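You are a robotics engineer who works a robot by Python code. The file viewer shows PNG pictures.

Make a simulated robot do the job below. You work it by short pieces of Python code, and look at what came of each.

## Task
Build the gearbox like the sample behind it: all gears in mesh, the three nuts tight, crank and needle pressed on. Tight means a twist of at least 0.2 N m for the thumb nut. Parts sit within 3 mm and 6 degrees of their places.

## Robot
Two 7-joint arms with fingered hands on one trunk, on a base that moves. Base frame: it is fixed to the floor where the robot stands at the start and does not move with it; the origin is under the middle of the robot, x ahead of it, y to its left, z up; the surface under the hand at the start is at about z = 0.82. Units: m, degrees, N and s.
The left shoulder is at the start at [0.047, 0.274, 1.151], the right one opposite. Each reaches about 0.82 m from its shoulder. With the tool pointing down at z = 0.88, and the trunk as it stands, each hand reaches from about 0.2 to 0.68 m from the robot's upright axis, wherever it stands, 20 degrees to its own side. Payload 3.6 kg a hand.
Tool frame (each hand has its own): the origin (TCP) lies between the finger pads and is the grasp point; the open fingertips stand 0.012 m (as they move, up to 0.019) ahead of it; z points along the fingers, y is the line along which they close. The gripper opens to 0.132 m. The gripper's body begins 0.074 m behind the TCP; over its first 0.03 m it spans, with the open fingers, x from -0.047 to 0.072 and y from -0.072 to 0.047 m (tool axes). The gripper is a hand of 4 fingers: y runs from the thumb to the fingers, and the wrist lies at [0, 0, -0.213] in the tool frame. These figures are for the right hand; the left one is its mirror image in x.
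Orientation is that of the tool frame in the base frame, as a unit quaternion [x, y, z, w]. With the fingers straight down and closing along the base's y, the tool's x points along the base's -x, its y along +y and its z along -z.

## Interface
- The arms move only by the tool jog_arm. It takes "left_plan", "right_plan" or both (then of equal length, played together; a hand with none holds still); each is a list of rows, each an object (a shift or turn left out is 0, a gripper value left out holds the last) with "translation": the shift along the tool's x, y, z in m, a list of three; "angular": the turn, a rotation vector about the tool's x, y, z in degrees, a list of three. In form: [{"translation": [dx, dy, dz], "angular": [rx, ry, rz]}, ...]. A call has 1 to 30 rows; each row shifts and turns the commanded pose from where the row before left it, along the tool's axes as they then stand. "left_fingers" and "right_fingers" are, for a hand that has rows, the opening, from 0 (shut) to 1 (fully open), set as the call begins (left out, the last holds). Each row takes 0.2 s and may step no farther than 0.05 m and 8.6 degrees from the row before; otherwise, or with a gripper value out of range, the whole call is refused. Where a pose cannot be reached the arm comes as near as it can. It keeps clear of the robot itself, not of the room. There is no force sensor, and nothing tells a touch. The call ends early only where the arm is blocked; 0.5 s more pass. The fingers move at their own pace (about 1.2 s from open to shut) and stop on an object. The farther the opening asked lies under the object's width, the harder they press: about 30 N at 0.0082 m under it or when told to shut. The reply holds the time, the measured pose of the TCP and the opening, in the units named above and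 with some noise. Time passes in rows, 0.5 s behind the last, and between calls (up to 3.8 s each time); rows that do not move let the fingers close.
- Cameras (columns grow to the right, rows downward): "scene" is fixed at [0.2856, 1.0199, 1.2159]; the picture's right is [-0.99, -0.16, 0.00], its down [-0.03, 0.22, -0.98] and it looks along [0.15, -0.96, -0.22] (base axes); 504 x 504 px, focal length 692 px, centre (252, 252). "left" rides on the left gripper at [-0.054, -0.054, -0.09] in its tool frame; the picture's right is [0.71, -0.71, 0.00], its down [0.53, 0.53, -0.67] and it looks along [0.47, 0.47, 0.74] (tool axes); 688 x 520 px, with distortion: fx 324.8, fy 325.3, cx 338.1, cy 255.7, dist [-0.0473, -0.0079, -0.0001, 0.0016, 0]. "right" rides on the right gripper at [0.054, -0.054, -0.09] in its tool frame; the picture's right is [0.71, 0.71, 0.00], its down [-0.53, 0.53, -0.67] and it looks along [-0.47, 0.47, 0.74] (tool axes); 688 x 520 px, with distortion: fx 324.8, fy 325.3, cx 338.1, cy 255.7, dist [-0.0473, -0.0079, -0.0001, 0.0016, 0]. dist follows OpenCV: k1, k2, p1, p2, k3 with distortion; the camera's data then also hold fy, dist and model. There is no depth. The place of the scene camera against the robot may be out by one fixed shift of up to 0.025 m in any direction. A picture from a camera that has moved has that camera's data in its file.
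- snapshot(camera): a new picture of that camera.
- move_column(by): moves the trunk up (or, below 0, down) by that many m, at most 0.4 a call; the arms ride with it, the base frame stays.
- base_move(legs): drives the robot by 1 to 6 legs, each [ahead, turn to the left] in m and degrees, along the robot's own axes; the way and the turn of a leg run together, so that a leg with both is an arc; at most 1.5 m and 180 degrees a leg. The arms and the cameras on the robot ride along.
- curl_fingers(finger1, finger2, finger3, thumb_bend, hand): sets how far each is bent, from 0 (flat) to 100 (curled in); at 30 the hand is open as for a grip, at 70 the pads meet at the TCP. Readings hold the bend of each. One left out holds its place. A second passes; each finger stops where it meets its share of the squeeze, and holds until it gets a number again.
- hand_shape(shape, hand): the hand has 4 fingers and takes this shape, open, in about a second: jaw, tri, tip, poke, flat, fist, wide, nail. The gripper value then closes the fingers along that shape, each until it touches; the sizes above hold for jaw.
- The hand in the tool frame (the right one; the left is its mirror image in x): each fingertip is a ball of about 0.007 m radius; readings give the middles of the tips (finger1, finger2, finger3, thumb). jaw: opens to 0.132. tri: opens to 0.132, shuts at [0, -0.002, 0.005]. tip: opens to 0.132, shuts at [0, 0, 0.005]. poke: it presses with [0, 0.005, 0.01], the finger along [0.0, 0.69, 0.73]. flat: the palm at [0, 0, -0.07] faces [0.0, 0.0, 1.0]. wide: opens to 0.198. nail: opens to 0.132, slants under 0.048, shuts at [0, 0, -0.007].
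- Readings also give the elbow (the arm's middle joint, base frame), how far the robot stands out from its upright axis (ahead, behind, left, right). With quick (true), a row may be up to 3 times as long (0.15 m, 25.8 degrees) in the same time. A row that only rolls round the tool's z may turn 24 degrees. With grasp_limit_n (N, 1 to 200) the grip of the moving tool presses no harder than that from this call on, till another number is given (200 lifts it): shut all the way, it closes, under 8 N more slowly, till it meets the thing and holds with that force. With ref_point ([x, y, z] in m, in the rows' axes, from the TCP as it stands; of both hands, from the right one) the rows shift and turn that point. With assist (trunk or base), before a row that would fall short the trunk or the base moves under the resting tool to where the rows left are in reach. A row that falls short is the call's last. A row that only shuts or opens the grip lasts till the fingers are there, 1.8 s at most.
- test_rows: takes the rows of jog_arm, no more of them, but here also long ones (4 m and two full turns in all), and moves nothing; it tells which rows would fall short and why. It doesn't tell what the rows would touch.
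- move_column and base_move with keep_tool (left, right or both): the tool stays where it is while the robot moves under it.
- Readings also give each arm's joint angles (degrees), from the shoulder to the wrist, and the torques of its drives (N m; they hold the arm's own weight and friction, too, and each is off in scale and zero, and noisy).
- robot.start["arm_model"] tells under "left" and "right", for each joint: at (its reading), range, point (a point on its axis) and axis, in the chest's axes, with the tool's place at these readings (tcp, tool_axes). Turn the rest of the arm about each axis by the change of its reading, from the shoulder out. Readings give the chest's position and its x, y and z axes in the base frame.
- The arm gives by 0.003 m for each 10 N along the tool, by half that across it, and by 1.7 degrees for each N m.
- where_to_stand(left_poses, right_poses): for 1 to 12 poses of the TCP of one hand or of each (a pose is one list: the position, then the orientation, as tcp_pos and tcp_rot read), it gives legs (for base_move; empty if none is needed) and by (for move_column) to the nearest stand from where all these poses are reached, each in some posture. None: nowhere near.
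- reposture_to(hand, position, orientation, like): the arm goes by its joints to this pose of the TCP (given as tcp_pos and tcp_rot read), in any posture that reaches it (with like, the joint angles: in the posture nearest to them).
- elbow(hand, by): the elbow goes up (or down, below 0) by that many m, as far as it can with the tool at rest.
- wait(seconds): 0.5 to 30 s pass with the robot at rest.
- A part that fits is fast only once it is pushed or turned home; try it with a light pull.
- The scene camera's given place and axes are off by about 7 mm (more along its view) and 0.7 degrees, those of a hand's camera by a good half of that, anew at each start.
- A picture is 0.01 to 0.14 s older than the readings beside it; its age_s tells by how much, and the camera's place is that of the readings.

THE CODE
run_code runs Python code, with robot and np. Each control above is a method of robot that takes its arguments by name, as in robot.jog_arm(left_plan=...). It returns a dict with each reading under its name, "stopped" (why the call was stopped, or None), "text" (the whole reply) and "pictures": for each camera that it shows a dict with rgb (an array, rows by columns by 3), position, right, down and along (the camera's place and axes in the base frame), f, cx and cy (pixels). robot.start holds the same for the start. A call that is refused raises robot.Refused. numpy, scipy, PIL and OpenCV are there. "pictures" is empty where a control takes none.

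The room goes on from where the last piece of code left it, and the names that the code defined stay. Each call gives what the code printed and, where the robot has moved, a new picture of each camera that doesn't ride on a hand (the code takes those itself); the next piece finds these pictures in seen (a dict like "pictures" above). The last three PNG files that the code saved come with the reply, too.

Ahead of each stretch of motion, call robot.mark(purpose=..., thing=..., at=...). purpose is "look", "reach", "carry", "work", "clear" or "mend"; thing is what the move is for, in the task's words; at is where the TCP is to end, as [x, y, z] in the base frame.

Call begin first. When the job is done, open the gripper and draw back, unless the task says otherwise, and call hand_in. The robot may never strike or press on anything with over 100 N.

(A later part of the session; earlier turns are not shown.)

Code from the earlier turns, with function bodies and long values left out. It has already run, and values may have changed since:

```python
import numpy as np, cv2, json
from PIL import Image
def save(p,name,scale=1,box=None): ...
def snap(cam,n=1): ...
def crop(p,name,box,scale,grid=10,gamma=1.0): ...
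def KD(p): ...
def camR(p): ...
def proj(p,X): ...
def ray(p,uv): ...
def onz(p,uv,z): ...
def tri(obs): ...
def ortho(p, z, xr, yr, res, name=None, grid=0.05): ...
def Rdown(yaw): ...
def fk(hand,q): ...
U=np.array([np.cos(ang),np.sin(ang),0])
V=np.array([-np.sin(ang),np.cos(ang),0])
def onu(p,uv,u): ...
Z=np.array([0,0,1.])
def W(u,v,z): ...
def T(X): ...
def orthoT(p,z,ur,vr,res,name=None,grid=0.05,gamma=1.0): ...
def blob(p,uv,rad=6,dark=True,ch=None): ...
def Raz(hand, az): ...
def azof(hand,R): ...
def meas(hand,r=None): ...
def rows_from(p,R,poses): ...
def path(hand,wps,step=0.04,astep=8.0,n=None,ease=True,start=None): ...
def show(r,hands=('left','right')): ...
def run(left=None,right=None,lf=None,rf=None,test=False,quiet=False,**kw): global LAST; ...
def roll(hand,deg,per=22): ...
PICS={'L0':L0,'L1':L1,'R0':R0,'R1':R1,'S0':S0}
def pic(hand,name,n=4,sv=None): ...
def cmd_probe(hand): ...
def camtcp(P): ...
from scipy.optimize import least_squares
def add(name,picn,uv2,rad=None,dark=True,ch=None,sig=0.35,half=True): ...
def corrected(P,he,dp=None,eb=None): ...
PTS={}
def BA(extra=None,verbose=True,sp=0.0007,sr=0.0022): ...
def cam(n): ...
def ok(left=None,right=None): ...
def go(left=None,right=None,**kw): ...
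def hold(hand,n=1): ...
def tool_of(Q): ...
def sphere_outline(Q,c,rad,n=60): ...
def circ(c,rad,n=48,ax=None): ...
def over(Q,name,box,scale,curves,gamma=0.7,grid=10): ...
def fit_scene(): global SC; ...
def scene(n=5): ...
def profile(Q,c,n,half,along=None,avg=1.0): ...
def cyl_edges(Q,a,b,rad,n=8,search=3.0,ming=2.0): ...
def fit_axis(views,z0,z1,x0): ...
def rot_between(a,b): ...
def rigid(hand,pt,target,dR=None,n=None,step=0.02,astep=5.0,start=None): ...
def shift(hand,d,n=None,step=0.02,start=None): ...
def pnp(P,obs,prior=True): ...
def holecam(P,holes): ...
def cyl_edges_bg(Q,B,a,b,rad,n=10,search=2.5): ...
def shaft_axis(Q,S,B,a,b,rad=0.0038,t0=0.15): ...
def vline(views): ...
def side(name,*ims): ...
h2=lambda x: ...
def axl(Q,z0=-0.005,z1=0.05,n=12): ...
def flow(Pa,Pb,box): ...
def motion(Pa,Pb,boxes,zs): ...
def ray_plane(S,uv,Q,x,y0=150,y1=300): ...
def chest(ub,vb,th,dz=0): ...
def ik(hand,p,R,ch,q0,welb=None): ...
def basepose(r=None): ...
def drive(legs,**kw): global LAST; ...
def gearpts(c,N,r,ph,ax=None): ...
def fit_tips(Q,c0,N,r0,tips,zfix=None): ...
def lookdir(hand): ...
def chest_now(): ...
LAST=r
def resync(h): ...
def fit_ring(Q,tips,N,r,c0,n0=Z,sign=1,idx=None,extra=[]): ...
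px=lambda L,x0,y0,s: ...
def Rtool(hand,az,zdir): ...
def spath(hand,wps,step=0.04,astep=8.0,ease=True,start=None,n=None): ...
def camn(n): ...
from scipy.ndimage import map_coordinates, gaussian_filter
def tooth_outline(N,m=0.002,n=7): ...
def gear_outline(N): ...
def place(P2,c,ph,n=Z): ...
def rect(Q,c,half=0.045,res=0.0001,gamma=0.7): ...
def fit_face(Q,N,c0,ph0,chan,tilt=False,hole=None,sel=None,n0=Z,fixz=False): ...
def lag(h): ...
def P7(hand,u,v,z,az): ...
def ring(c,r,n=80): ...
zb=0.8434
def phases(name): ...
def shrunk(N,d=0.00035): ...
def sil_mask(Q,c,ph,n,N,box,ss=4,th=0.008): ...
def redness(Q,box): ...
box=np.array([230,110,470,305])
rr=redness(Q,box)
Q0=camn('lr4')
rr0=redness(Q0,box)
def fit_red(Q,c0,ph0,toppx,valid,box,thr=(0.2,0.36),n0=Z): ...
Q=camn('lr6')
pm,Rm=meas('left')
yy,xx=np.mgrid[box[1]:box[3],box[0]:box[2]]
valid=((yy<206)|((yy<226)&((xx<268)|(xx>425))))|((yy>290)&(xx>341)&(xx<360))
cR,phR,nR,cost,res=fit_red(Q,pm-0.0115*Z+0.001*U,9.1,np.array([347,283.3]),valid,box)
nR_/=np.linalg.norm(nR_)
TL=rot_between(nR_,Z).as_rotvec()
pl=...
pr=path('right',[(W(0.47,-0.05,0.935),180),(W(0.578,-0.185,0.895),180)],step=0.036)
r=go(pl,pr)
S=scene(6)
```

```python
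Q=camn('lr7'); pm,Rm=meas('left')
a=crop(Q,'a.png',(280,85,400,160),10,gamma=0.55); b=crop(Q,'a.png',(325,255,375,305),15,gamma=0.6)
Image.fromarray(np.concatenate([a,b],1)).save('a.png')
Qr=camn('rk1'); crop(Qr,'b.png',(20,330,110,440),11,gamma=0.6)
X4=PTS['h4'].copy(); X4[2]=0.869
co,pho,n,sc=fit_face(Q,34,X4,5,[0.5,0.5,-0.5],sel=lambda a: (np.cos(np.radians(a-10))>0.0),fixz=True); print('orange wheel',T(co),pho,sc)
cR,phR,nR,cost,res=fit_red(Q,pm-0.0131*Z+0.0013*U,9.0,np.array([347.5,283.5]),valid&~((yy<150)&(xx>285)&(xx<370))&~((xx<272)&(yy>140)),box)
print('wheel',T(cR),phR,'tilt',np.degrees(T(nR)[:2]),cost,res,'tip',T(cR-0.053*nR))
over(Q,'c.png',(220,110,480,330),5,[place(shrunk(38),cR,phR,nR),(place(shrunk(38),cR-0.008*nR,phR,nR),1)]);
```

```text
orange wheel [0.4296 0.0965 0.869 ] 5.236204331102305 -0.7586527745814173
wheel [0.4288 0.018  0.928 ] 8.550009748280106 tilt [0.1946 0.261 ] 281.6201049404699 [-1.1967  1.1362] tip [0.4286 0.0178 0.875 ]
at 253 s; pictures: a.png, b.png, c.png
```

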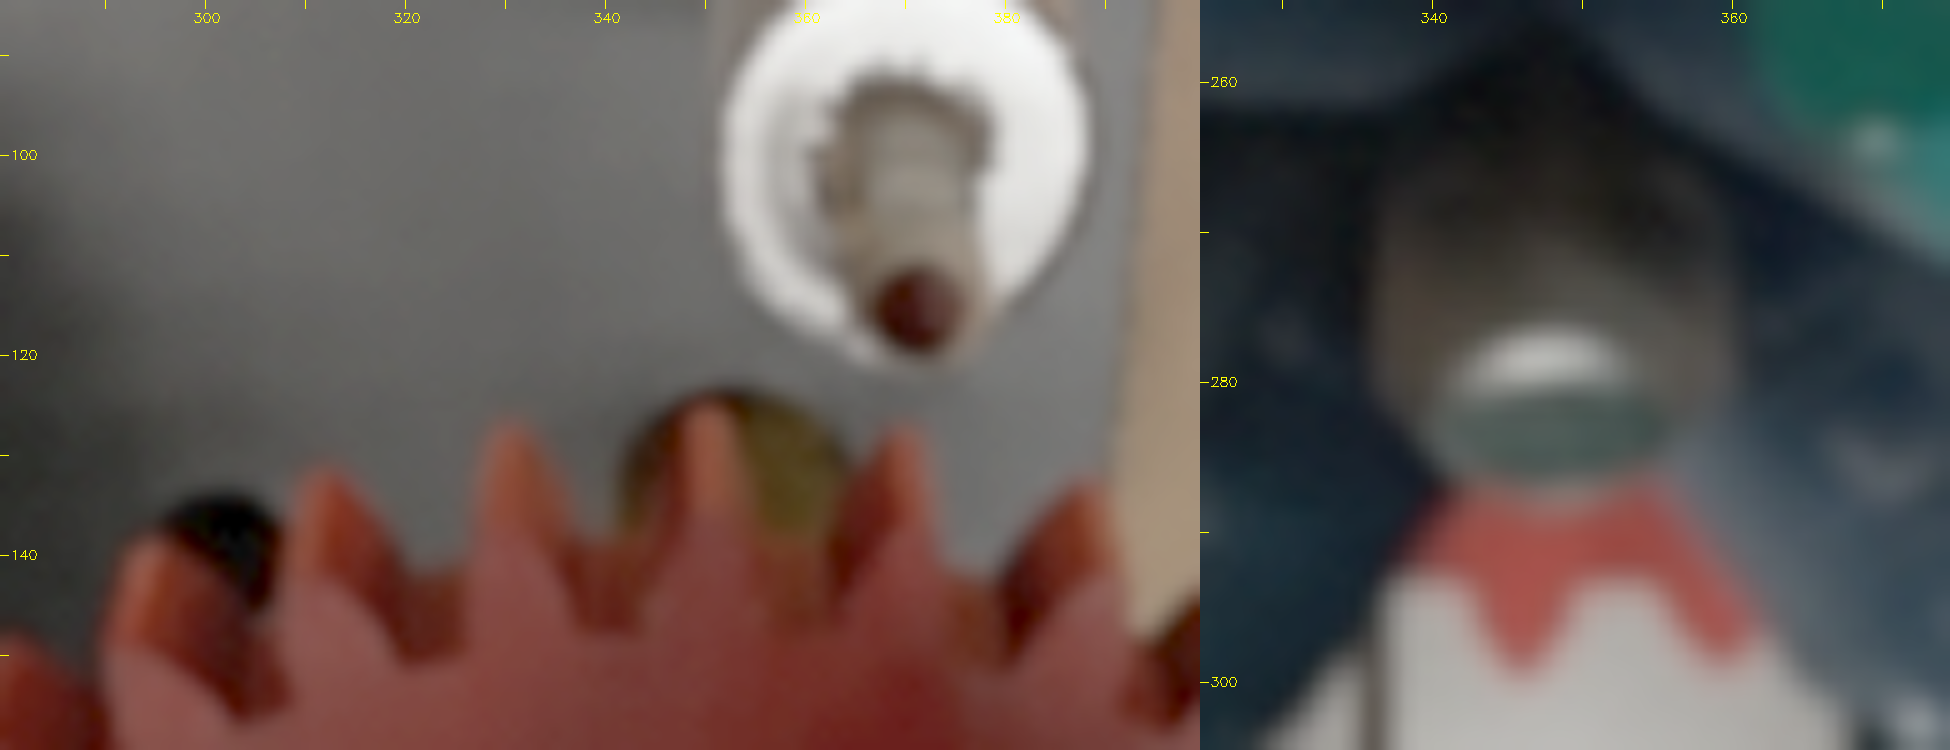

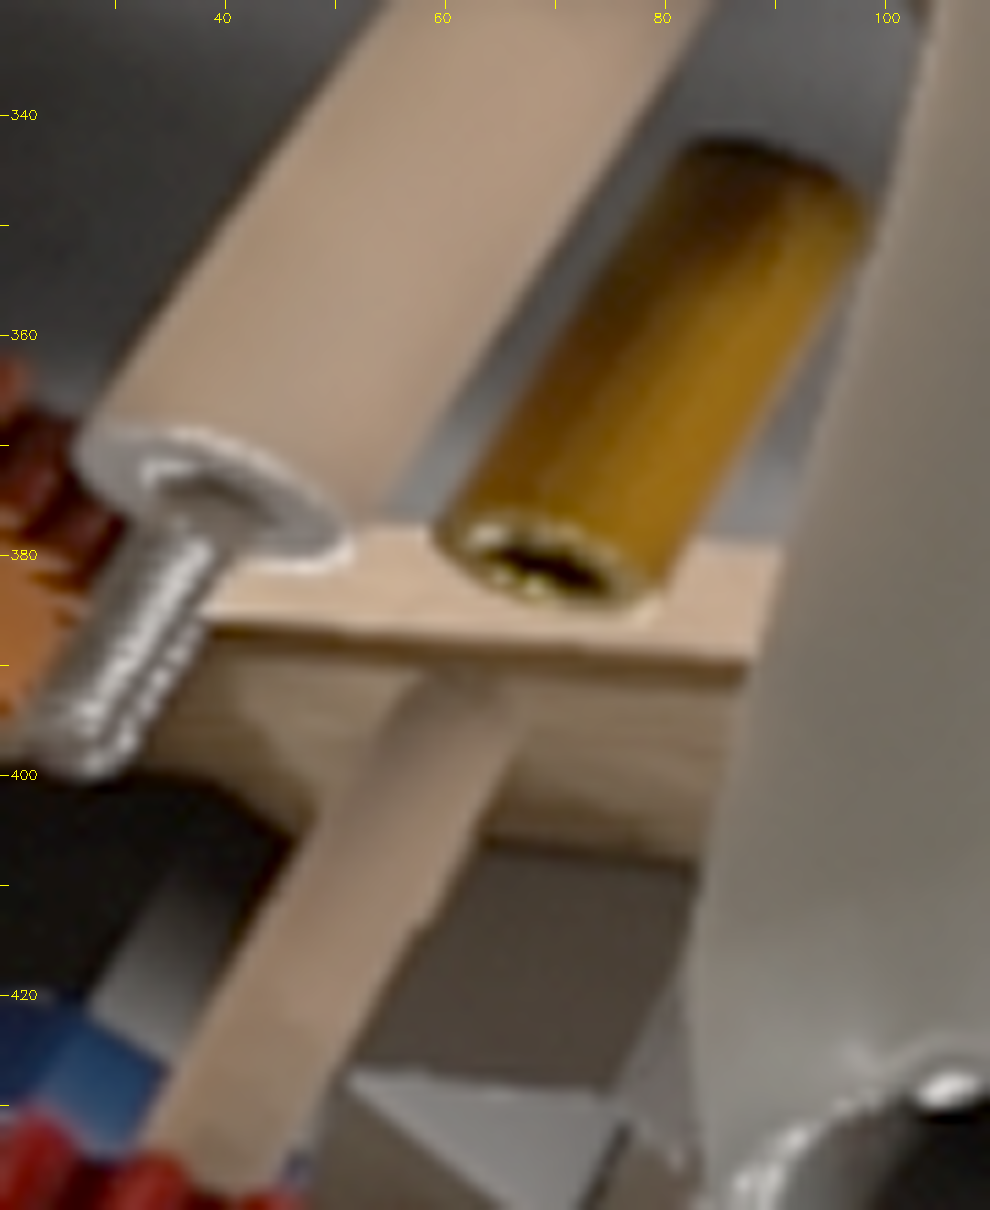

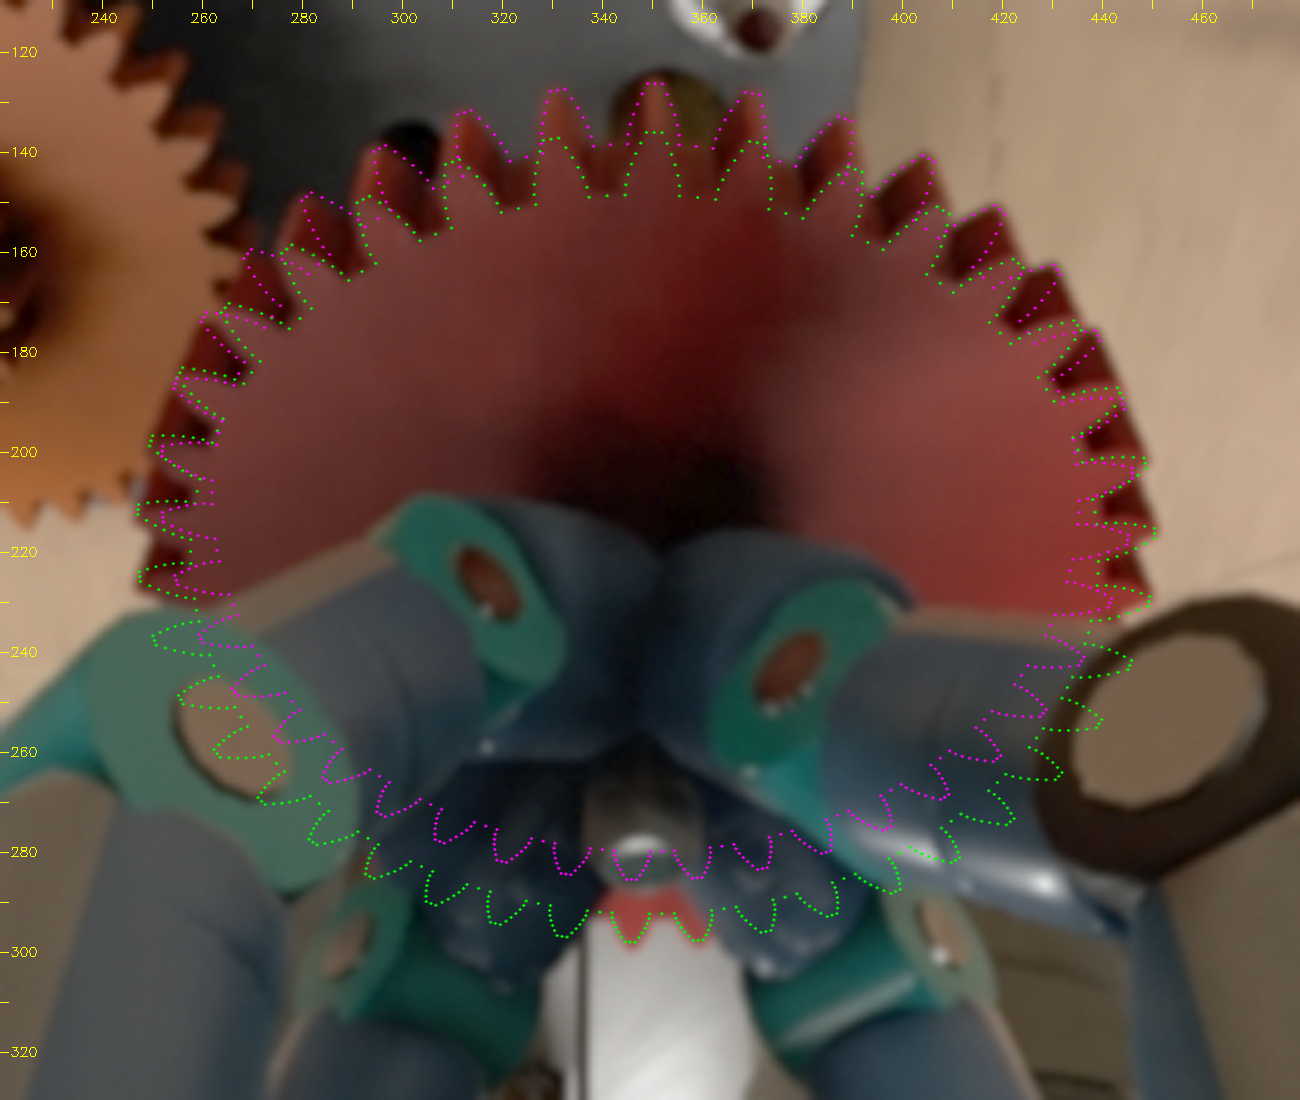

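```python
spL_=onz(Q,(352.8,134.6),0.8405); h5L=onz(Q,(301.5,140.3),0.8405); tip=cR-0.053*nR
print('left cam: spacer',T(spL_),'h5',T(h5L),'tip',T(tip),'stF',T(onz(Q,(371.3,115.3),0.8995)))
s_r=onz(Qr,(69.8,381.3),0.8705)
# right camera: sideways offset of the shaft's axis from the spacer's axis
def axis_side(Qc,p1,p2,X):
    n=np.cross(ray(Qc,p1)[0],ray(Qc,p2)[0]); n/=np.linalg.norm(n); return n,float(n@(X-Qc['position']))
n1,d1=axis_side(Qr,(59.5,397),(41.5,430),s_r+0.005*Z); print('right cam normal',T(n1),'spacer off the shaft plane',d1)
print('scene jac',(proj(S,[spL_+0.001*U,spL_+0.001*V])-proj(S,spL_)))
```

```text
left cam: spacer [0.4323 0.0157 0.8405] h5 [0.4289 0.0463 0.8405] tip [0.4286 0.0178 0.875 ] stF [0.4647 0.0093 0.8995]
right cam normal [0.6642 0.7473 0.0205] spacer off the shaft plane -0.0007666787528790937
scene jac [[-0.5009 -0.0921]
 [-0.2664  0.1478]]
at 253 s; pictures: none, as the robot has not moved
```

```python
r=go(shift('left',0.003*U-0.0026*V-0.002*Z,n=2))
def look_red(nm,ph0=8.55):
    pic('left',nm,n=4); pic('right',nm+'r',n=4); S=scene(8); Q=camn(nm); pm,Rm=meas('left')
    a=crop(Q,'a.png',(280,85,400,175),9,gamma=0.55); b=crop(camn(nm+'r'),'a.png',(10,330,110,440),8,gamma=0.6); c_=crop(S,'a.png',(275,265,325,325),14,gamma=0.7)
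    H=max(i.shape[0] for i in (b,c_)); Image.fromarray(np.concatenate([np.pad(i,((0,H-i.shape[0]),(0,0),(0,0))) for i in (b,c_)],1)).save('b.png'); Image.fromarray(a).save('a.png')
    return Q,S
Q,S=look_red('lr8')
```

```text
left T [0.4308 0.0133 0.941 ] cmd [0.4335 0.0124 0.9435] az 178.1 tilt [-1.4   1.27] w 0.0069 q [123.4, 26.8, -106.1, 109.2, -61.9, 56.2, 31.6] elb [0.358 0.238 1.309]
["left joints allow a turn about the tool's z of: [210.0, -180.0]"]
at 254 s; pictures: scene, b.png, a.png
```

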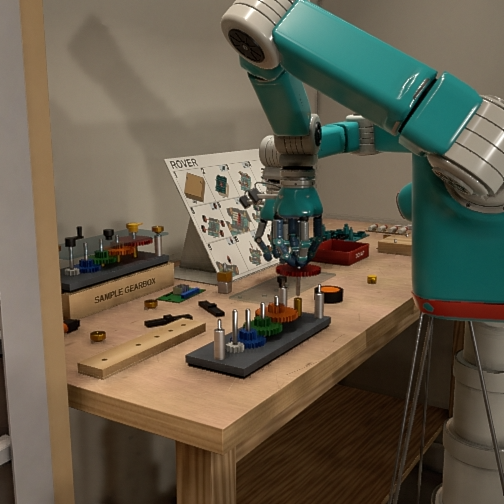

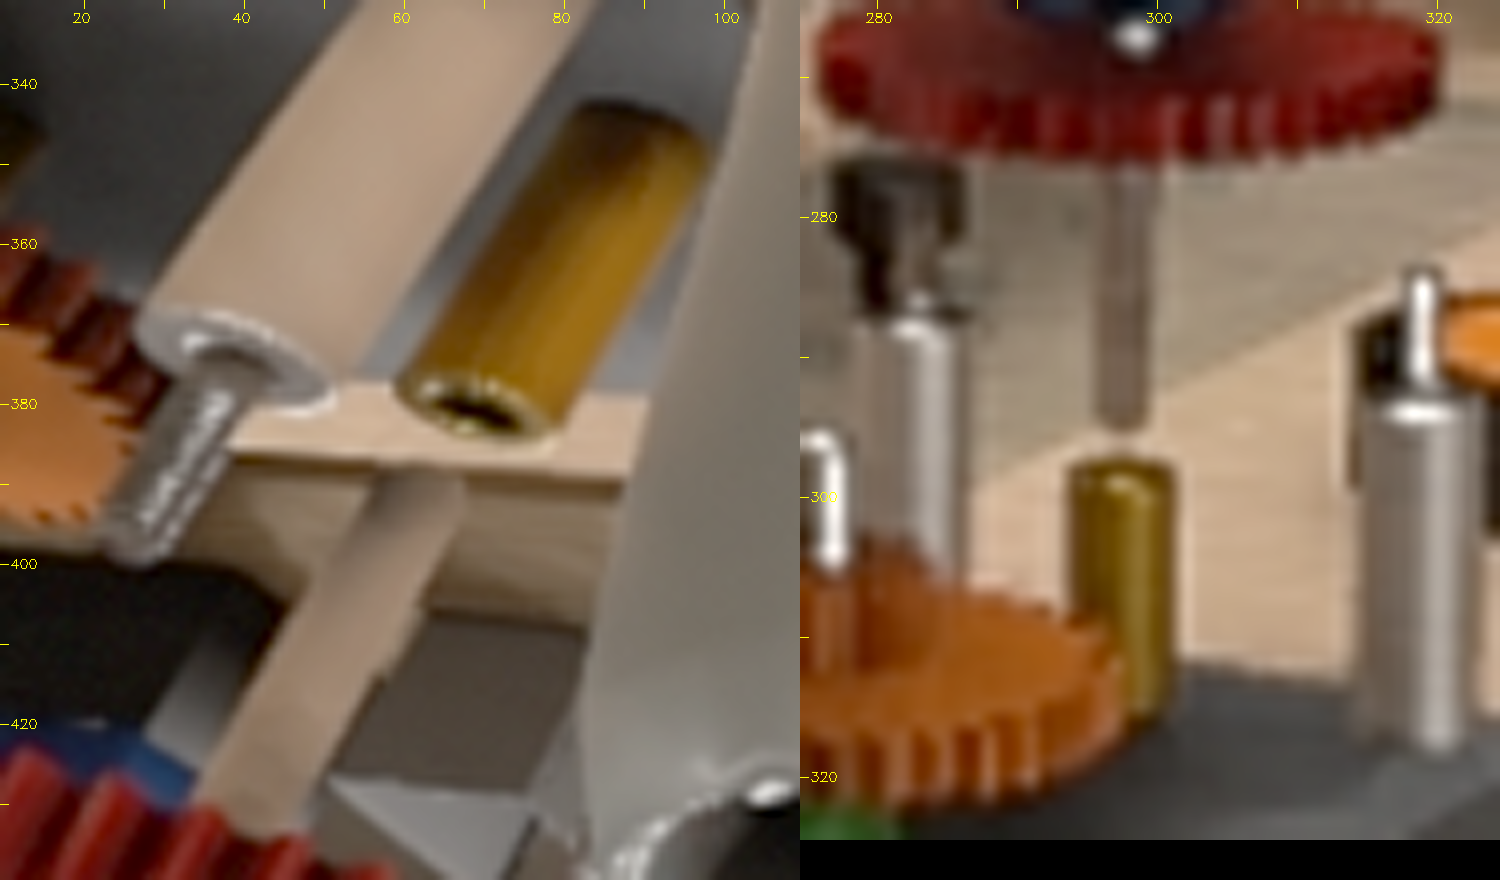

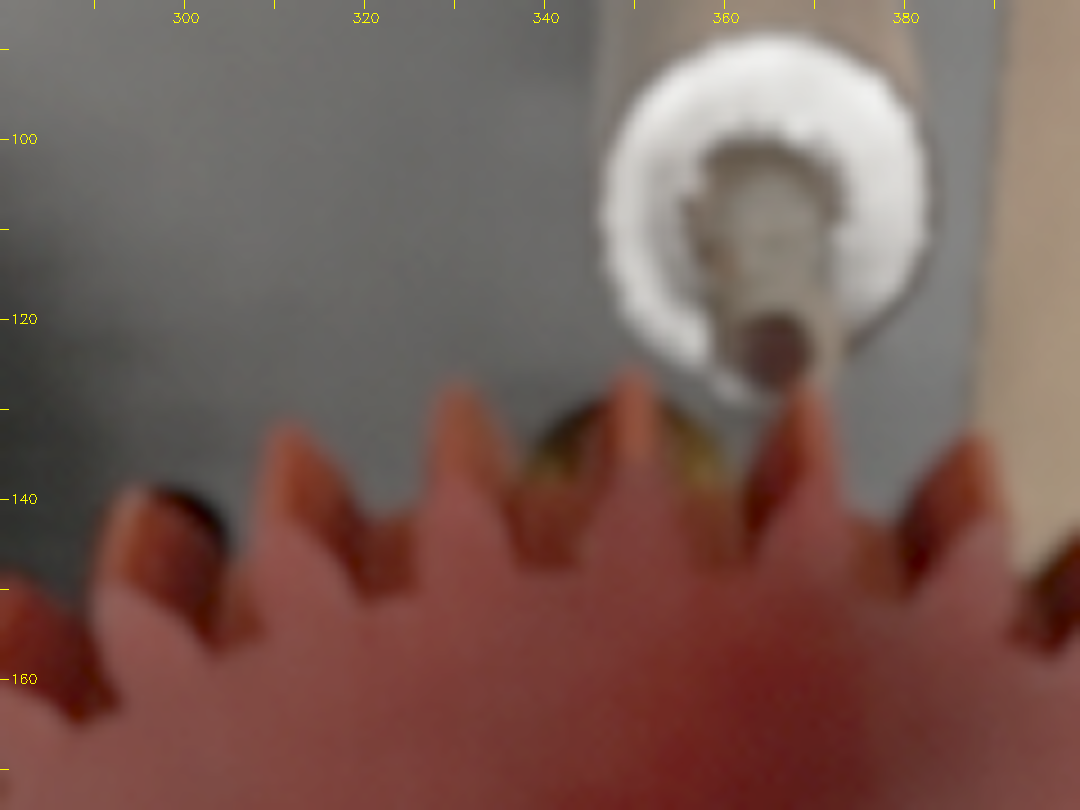

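```python
t0=LAST['left_joint torques']
r=go(shift('left',-0.0003*V-0.009*Z,n=3)); print(lag('left'),t0,r['left_joint torques'])
if lag('left')<-2.0:
    r=go(shift('left',-0.007*Z,n=2)); print(lag('left'),r['left_joint torques'])
Q,S=look_red('lr9')
```

```text
left T [0.4296 0.0131 0.9316] cmd [0.4335 0.0121 0.9345] az 178.1 tilt [-1.4   1.27] w 0.0074 q [123.8, 25.9, -107.5, 109.3, -61.7, 54.5, 31.6] elb [0.359 0.233 1.31 ]
["left joints allow a turn about the tool's z of: [210.0, -170.0]"]
-2.9000000000000137 [10.14, 5.78, 4.29, -0.79, 0.02, 0.1, 0.23] [9.89, 6.58, 4.01, -1.13, -0.03, 0.13, 0.16]
left T [0.43   0.012  0.9247] cmd [0.4335 0.0121 0.9275] az 178.1 tilt [-1.4   1.27] w 0.0066 q [123.3, 25.3, -108.0, 109.2, -62.6, 53.8, 32.0] elb [0.362 0.235 1.309]
["left joints allow a turn about the tool's z of: [210.0, -170.0]"]
-2.8000000000000247 [9.92, 6.42, 3.81, -0.99, 0.04, 0.1, 0.17]
at 257 s; pictures: scene, b.png, a.png
```

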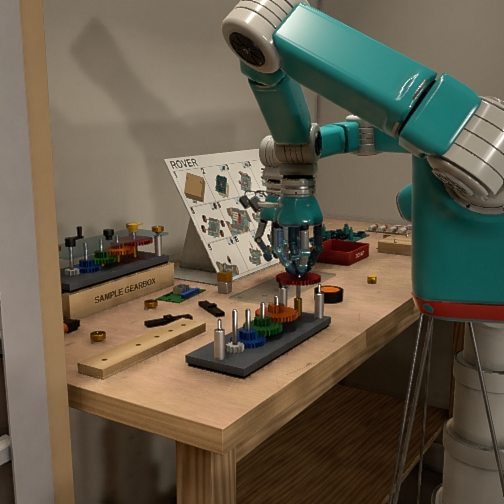

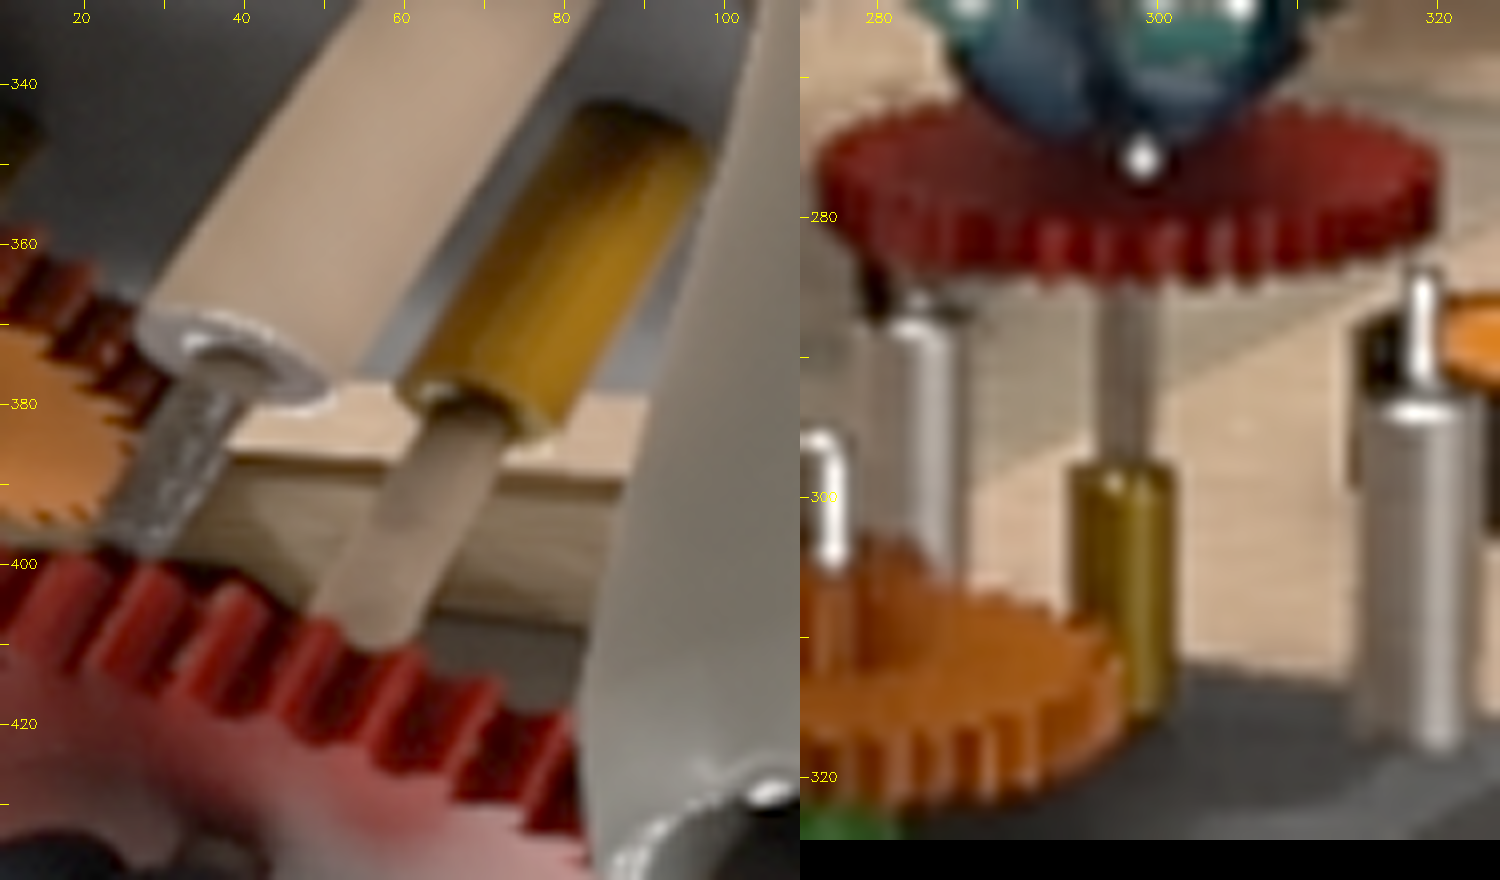

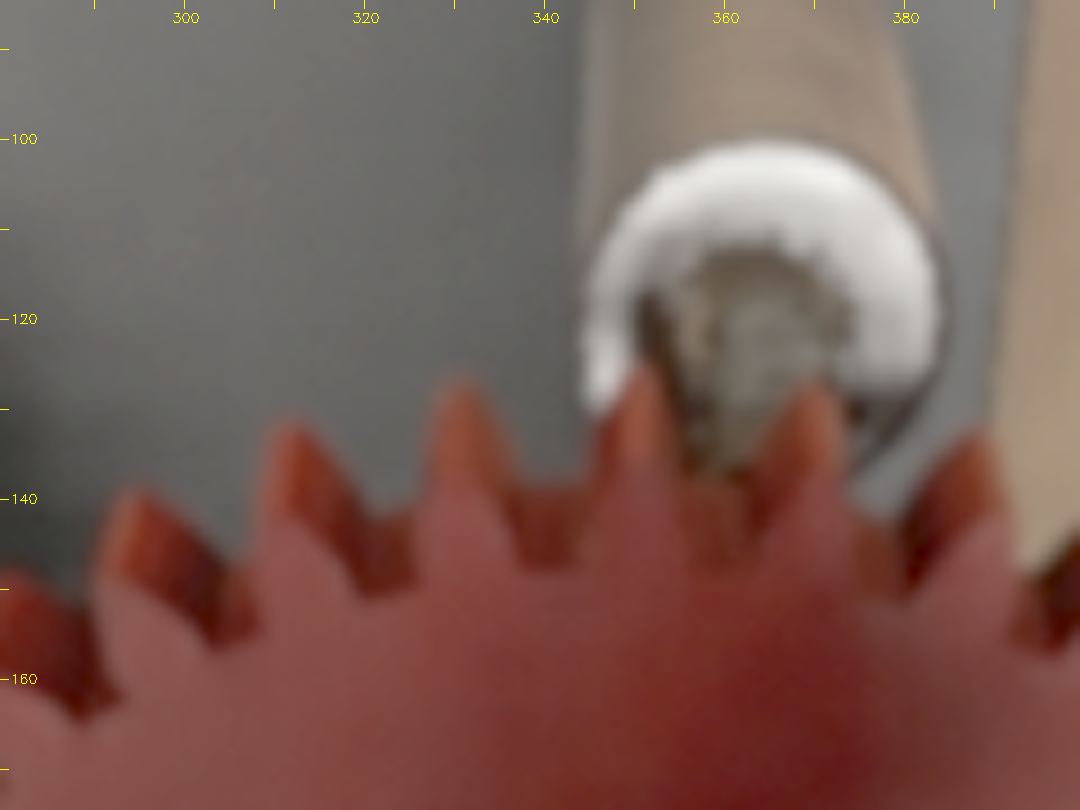

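```python
p=shift('left',-0.0031*U+0.0304*V,n=5); p+=shift('left',-0.0145*Z,n=3,start=p[-1])
r=go(p); print(lag('left'),r['left_joint torques'])
pic('left','lr10',n=4,sv='l.png'); pic('right','lr10r',n=4); S=scene(8); Q=camn('lr10'); pm,Rm=meas('left')
X4=PTS['h4'].copy(); X4[2]=0.869
co,pho,n,sc=fit_face(Q,34,X4,5,[0.5,0.5,-0.5],sel=lambda a: (np.cos(np.radians(a-40))>0.3),fixz=True); print('orange wheel',T(co),pho,sc)
cR,phR,nR,cost,res=fit_red(Q,pm-0.0131*Z+0.0013*U,8.6,np.array([347.8,283.5]),valid&~((yy<206)&(xx<325)),box)
print('wheel',T(cR),phR,'tilt',np.degrees(T(nR)[:2]),cost,res,'tip',T(cR-0.053*nR))
over(S,'b.png',(255,262,335,330),14,[(W(0.4274,0.0447,0)+np.linspace(zb,zb+0.08,17)[:,None]*Z,2)]);
crop(camn('lr10r'),'a.png',(0,310,110,440),8,gamma=0.6);
```

```text
left T [0.4267 0.0422 0.9102] cmd [0.4304 0.0425 0.913 ] az 178.1 tilt [-1.49  1.21] w 0.0066 q [121.7, 28.9, -110.9, 113.1, -66.2, 51.5, 32.1] elb [0.358 0.254 1.303]
["left joints allow a turn about the tool's z of: [210.0, -180.0]"]
-2.8000000000000247 [9.5, 4.99, 3.38, -0.96, -0.07, 0.11, 0.22]
orange wheel [0.4294 0.0951 0.869 ] 5.122386030340127 -0.7724252326833031
wheel [0.4284 0.044  0.8978] 8.038120820025185 tilt [-0.4024  0.9967] 134.82460117099612 [-2.0193  2.0277] tip [0.4288 0.0431 0.8448]
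at 259 s; pictures: scene, l.png, b.png, a.png
```

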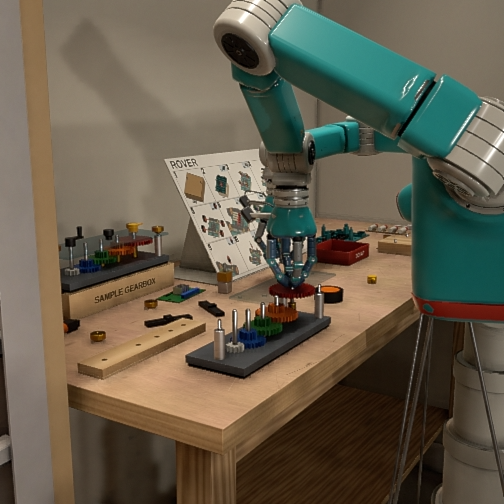

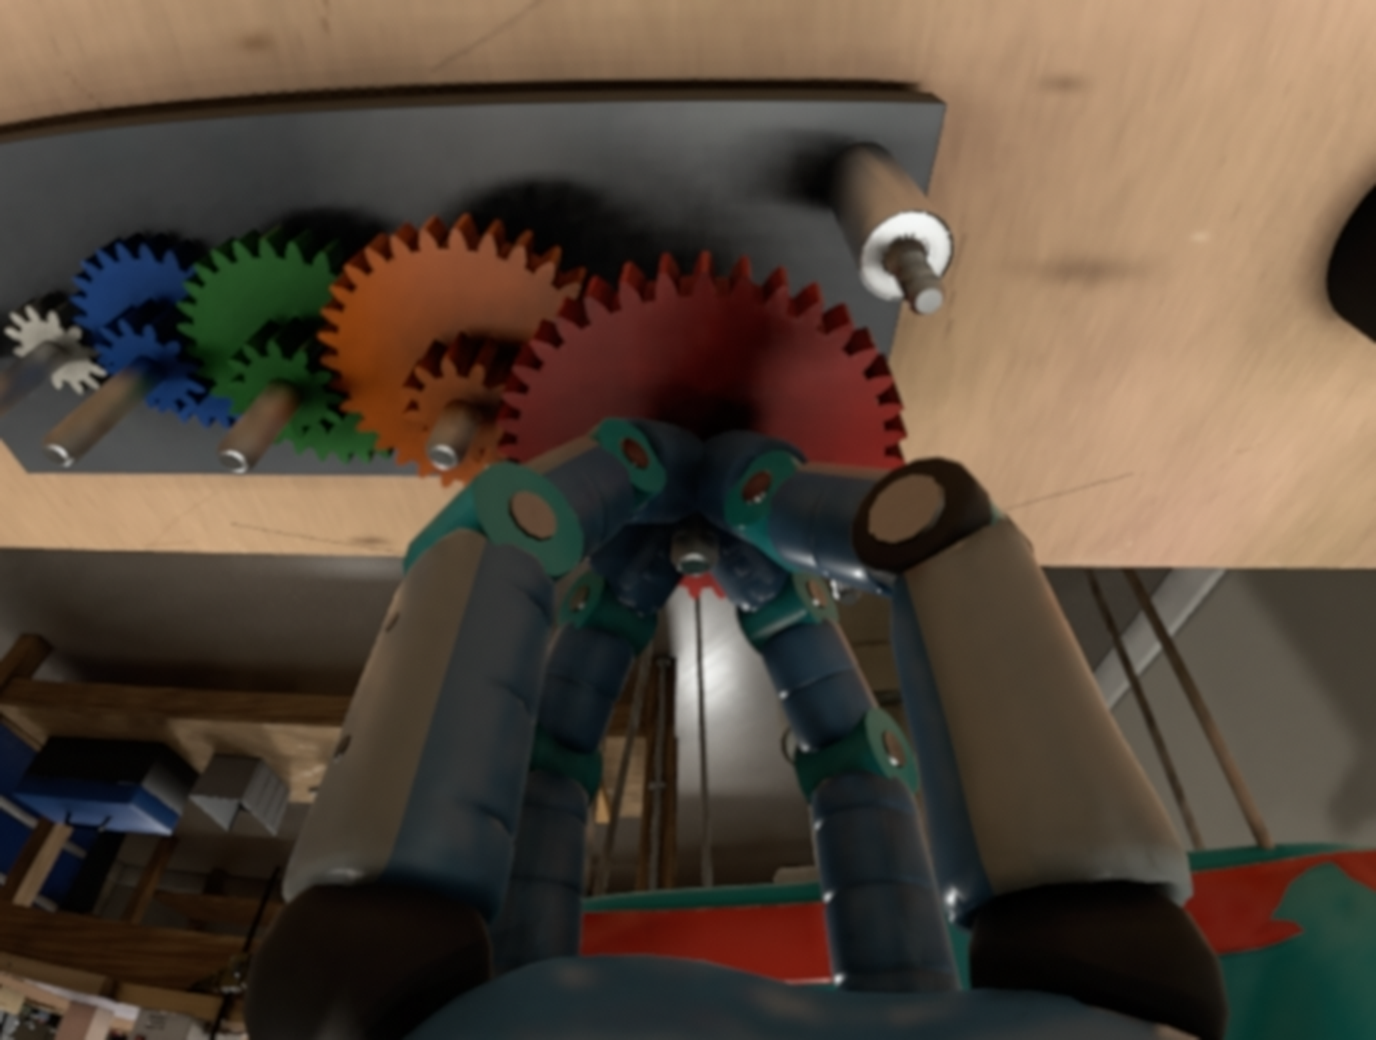

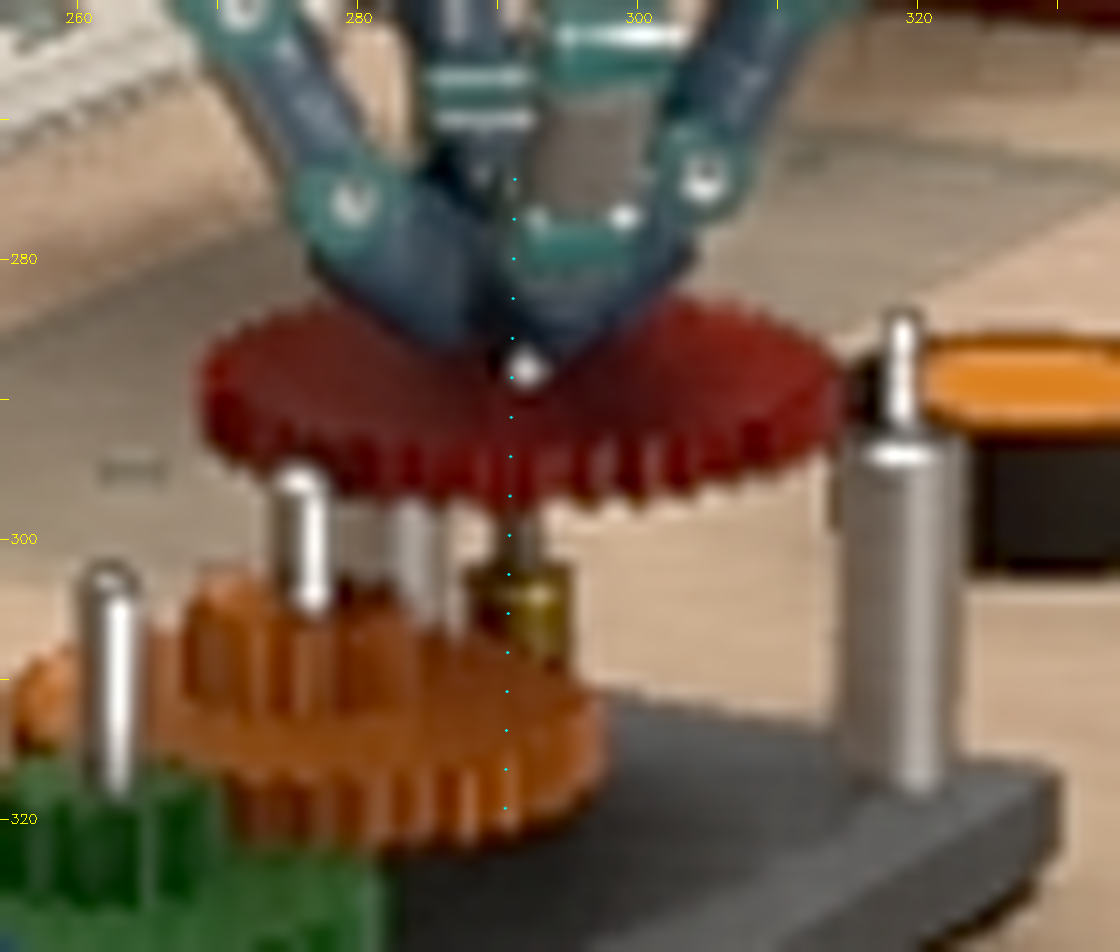

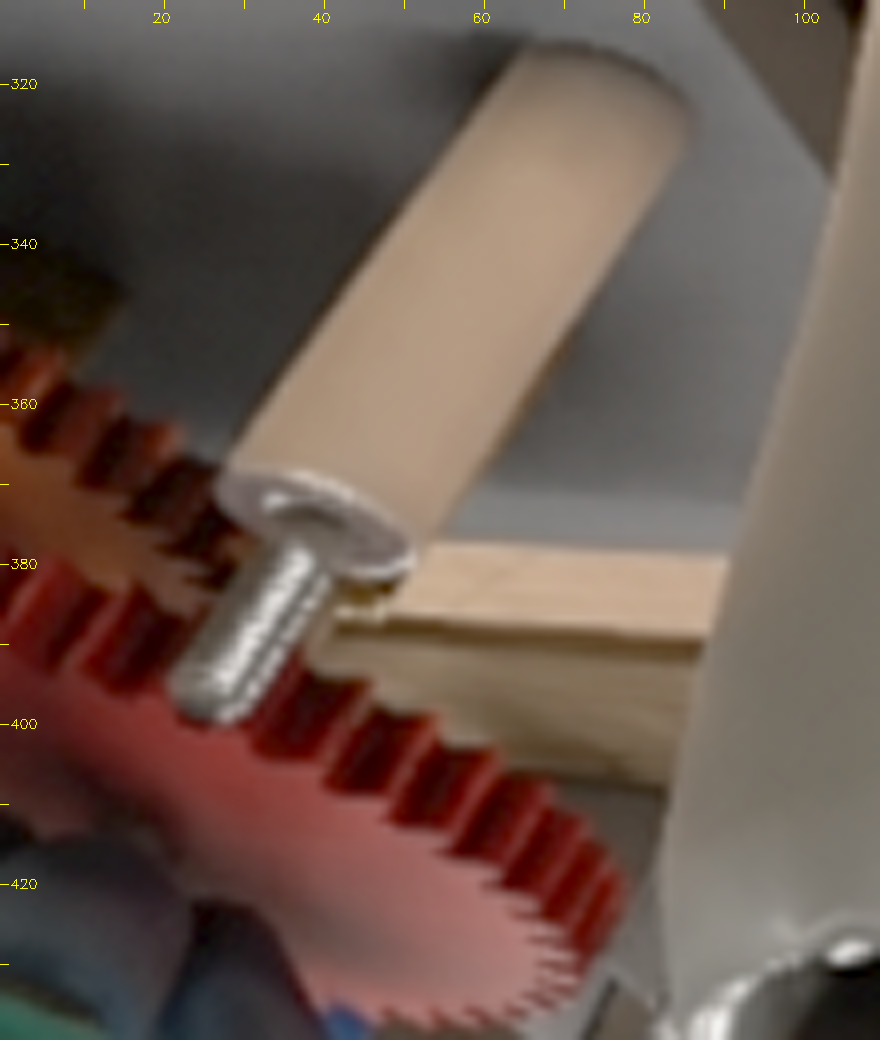

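```python
p=shift('left',0.0004*U+0.0019*V-0.001*Z,n=1); p+=shift('left',-0.0066*Z,n=3,start=p[-1])
r=go(p); print(lag('left'),r['left_joint torques'])
if lag('left')<-2.0:
    r=go(shift('left',-0.005*Z,n=2)); print(lag('left'),r['left_joint torques'])
pic('left','lr11',n=4); S=scene(8); Q=camn('lr11'); pm,Rm=meas('left')
over(S,'b.png',(255,262,335,330),14,[(W(0.4274,0.0447,0)+np.linspace(zb,zb+0.08,17)[:,None]*Z,2)]); crop(Q,'a.png',(140,100,480,330),4,gamma=0.6);
```

```text
left T [0.4266 0.0451 0.9035] cmd [0.4308 0.0444 0.9054] az 178.1 tilt [-1.49  1.21] w 0.0073 q [121.0, 28.5, -111.6, 113.0, -67.1, 50.8, 32.4] elb [0.362 0.257 1.298]
["left joints allow a turn about the tool's z of: [210.0, -180.0]"]
-1.9000000000000128 [9.45, 5.41, 3.21, -0.34, -0.04, 0.16, 0.18]
at 261 s; pictures: scene, b.png, a.png
```

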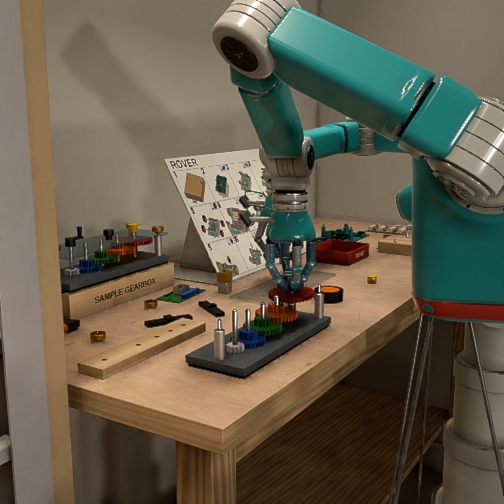

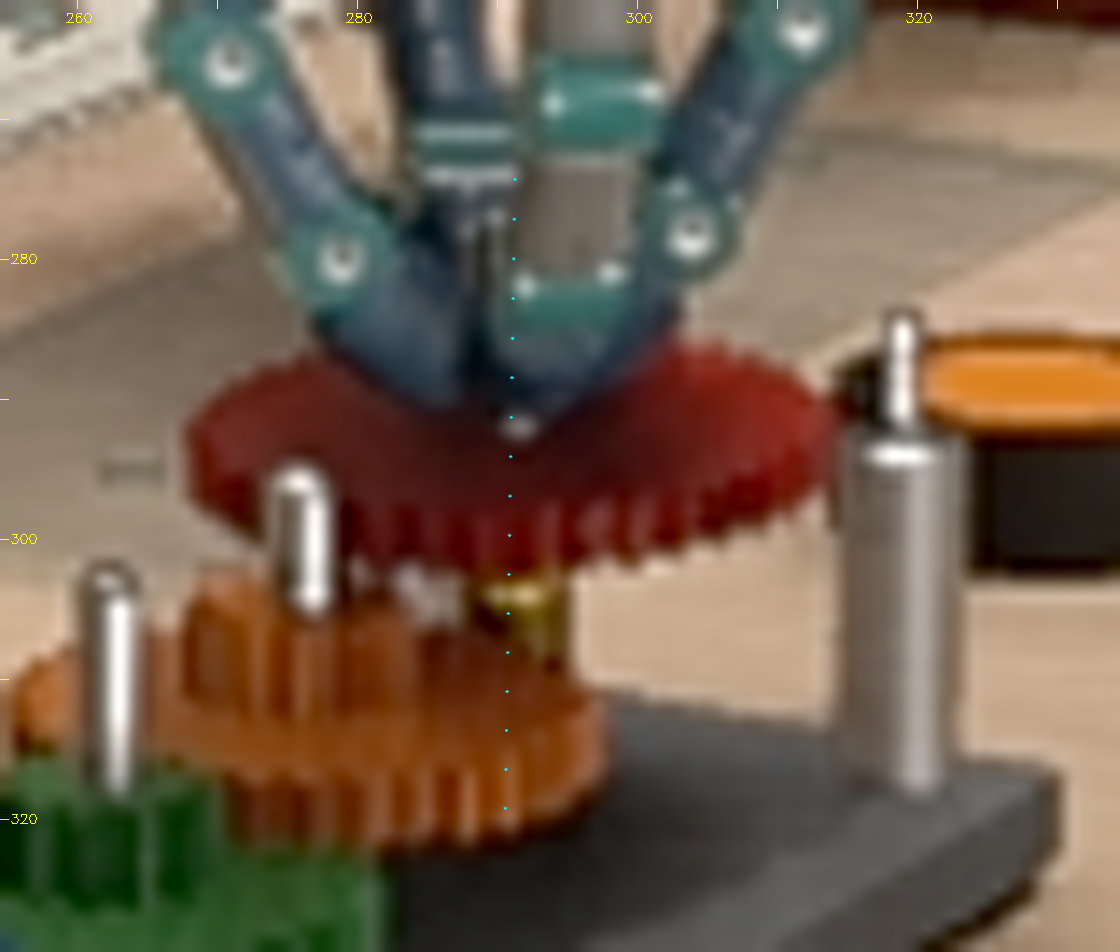

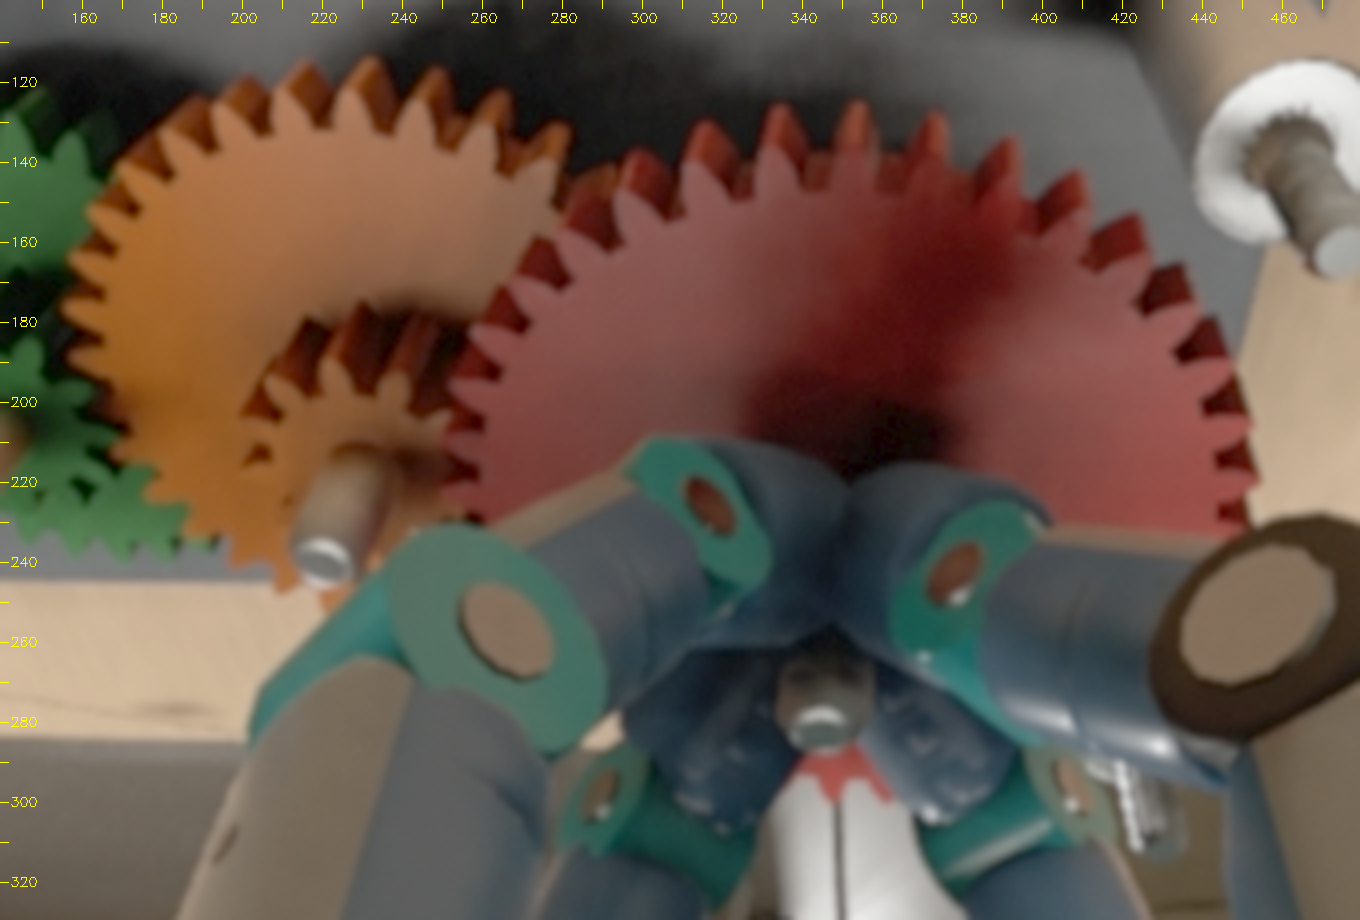

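```python
def red_state(nm,top,ph0=8.0,n0=Z):
    Q=camn(nm); pm=np.array(PICS[nm]['r']['left_tcp_pos'])
    X4=PTS['h4'].copy(); X4[2]=0.869
    co,pho,n,sc=fit_face(Q,34,X4,5,[0.5,0.5,-0.5],sel=lambda a: (np.cos(np.radians(a-50))>0.3),fixz=True); print('orange wheel',T(co),pho,sc)
    a=Q['rgb'].astype(float)
    cR,phR,nR,cost,res=fit_red2(Q,pm-0.0131*Z+0.0013*U,ph0,np.array(top),n0)
    tip=cR-0.053*nR
    print('wheel',T(cR),phR,'tilt',np.degrees(T(nR)[:2]),cost,res,'tip',T(tip),'tip-orange',T(tip-co),'wheel-orange',T(cR-co))
    over(Q,'a.png',(220,110,480,330),5,[place(shrunk(38),cR,phR,nR),(place(shrunk(38),cR-0.008*nR,phR,nR),1)])
    return cR,phR,nR,co,pho
def fit_red2(Q,c0,ph0,toppx,n0):
    a=Q['rgb'][box[1]:box[3],box[0]:box[2]].astype(float)
    rr=(a[...,0]-a[...,1])/(a[...,0]+a[...,1]+8); gb=(a[...,1]-a[...,2])/(a[...,1]+a[...,2]+10)
    obs=np.clip((rr-0.12)/0.14,0,1)
    val=valid&~((xx<312)&(yy<232))
    I=gaussian_filter(a.mean(2),0.5); P,nr=gear_outline(38); P=shrunk(38); ang=np.degrees(np.arctan2(P[:,1],P[:,0]))+ph0; k=(abs(ang)>25)&(abs(ang)<85)
    def un(x):
        n=n0+np.radians(x[4])*U+np.radians(x[5])*V; n/=np.linalg.norm(n); return c0+1e-3*(x[0]*U+x[1]*V+x[2]*Z),ph0+x[3],n
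    def f(x):
        c,ph,n=un(x); m=sil_mask(Q,c,ph,n,38,box); e=(m-obs)[val]
        p1=proj(Q,place(P[k]-0.0005*nr[k],c,ph,n))-box[:2]; p2=proj(Q,place(P[k]+0.0005*nr[k],c,ph,n))-box[:2]
        d=map_coordinates(I,p1[:,::-1].T,order=1)-map_coordinates(I,p2[:,::-1].T,order=1)
        return np.r_[e,0.5*(1-np.tanh(d/25)),3*(proj(Q,c+0.0258*n)[0]-toppx)]
    s=least_squares(f,np.zeros(6),jac=lambda x: np.stack([(f(x+0.15*e)-f(x-0.15*e))/0.3 for e in np.eye(6)],1),max_nfev=30)
    return un(s.x)+(s.cost,s.fun[-2:]/3)
b=[crop(camn(n_),'b.png',(325,255,375,305),12,gamma=0.6) for n_ in ('lr8','lr10','lr11')]; Image.fromarray(np.concatenate(b,1)).save('b.png')
red_state('lr10',(346.5,283.3)); red_state('lr11',(344.7,283.3),7.5,Z+0.03*V);
```

```text
orange wheel [0.4294 0.0952 0.869 ] 5.095429415926575 -0.7566965448082686
wheel [0.4289 0.0439 0.8985] 8.020925662461906 tilt [0.0811 1.0407] 74.34470271415377 [-0.4741 -0.2535] tip [0.4288 0.043  0.8455] tip-orange [-0.0005 -0.0522 -0.0235] wheel-orange [-0.0005 -0.0512  0.0295]
orange wheel [0.4295 0.0963 0.869 ] 5.059044954524529 -0.742679135611799
wheel [0.4302 0.0462 0.8925] 7.913134436138616 tilt [0.3302 2.9787] 84.66073398454039 [-0.6232 -0.1858] tip [0.4299 0.0434 0.8395] tip-orange [ 0.0003 -0.0528 -0.0295] wheel-orange [ 0.0006 -0.0501  0.0235]
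at 261 s; pictures: b.png, a.png
```

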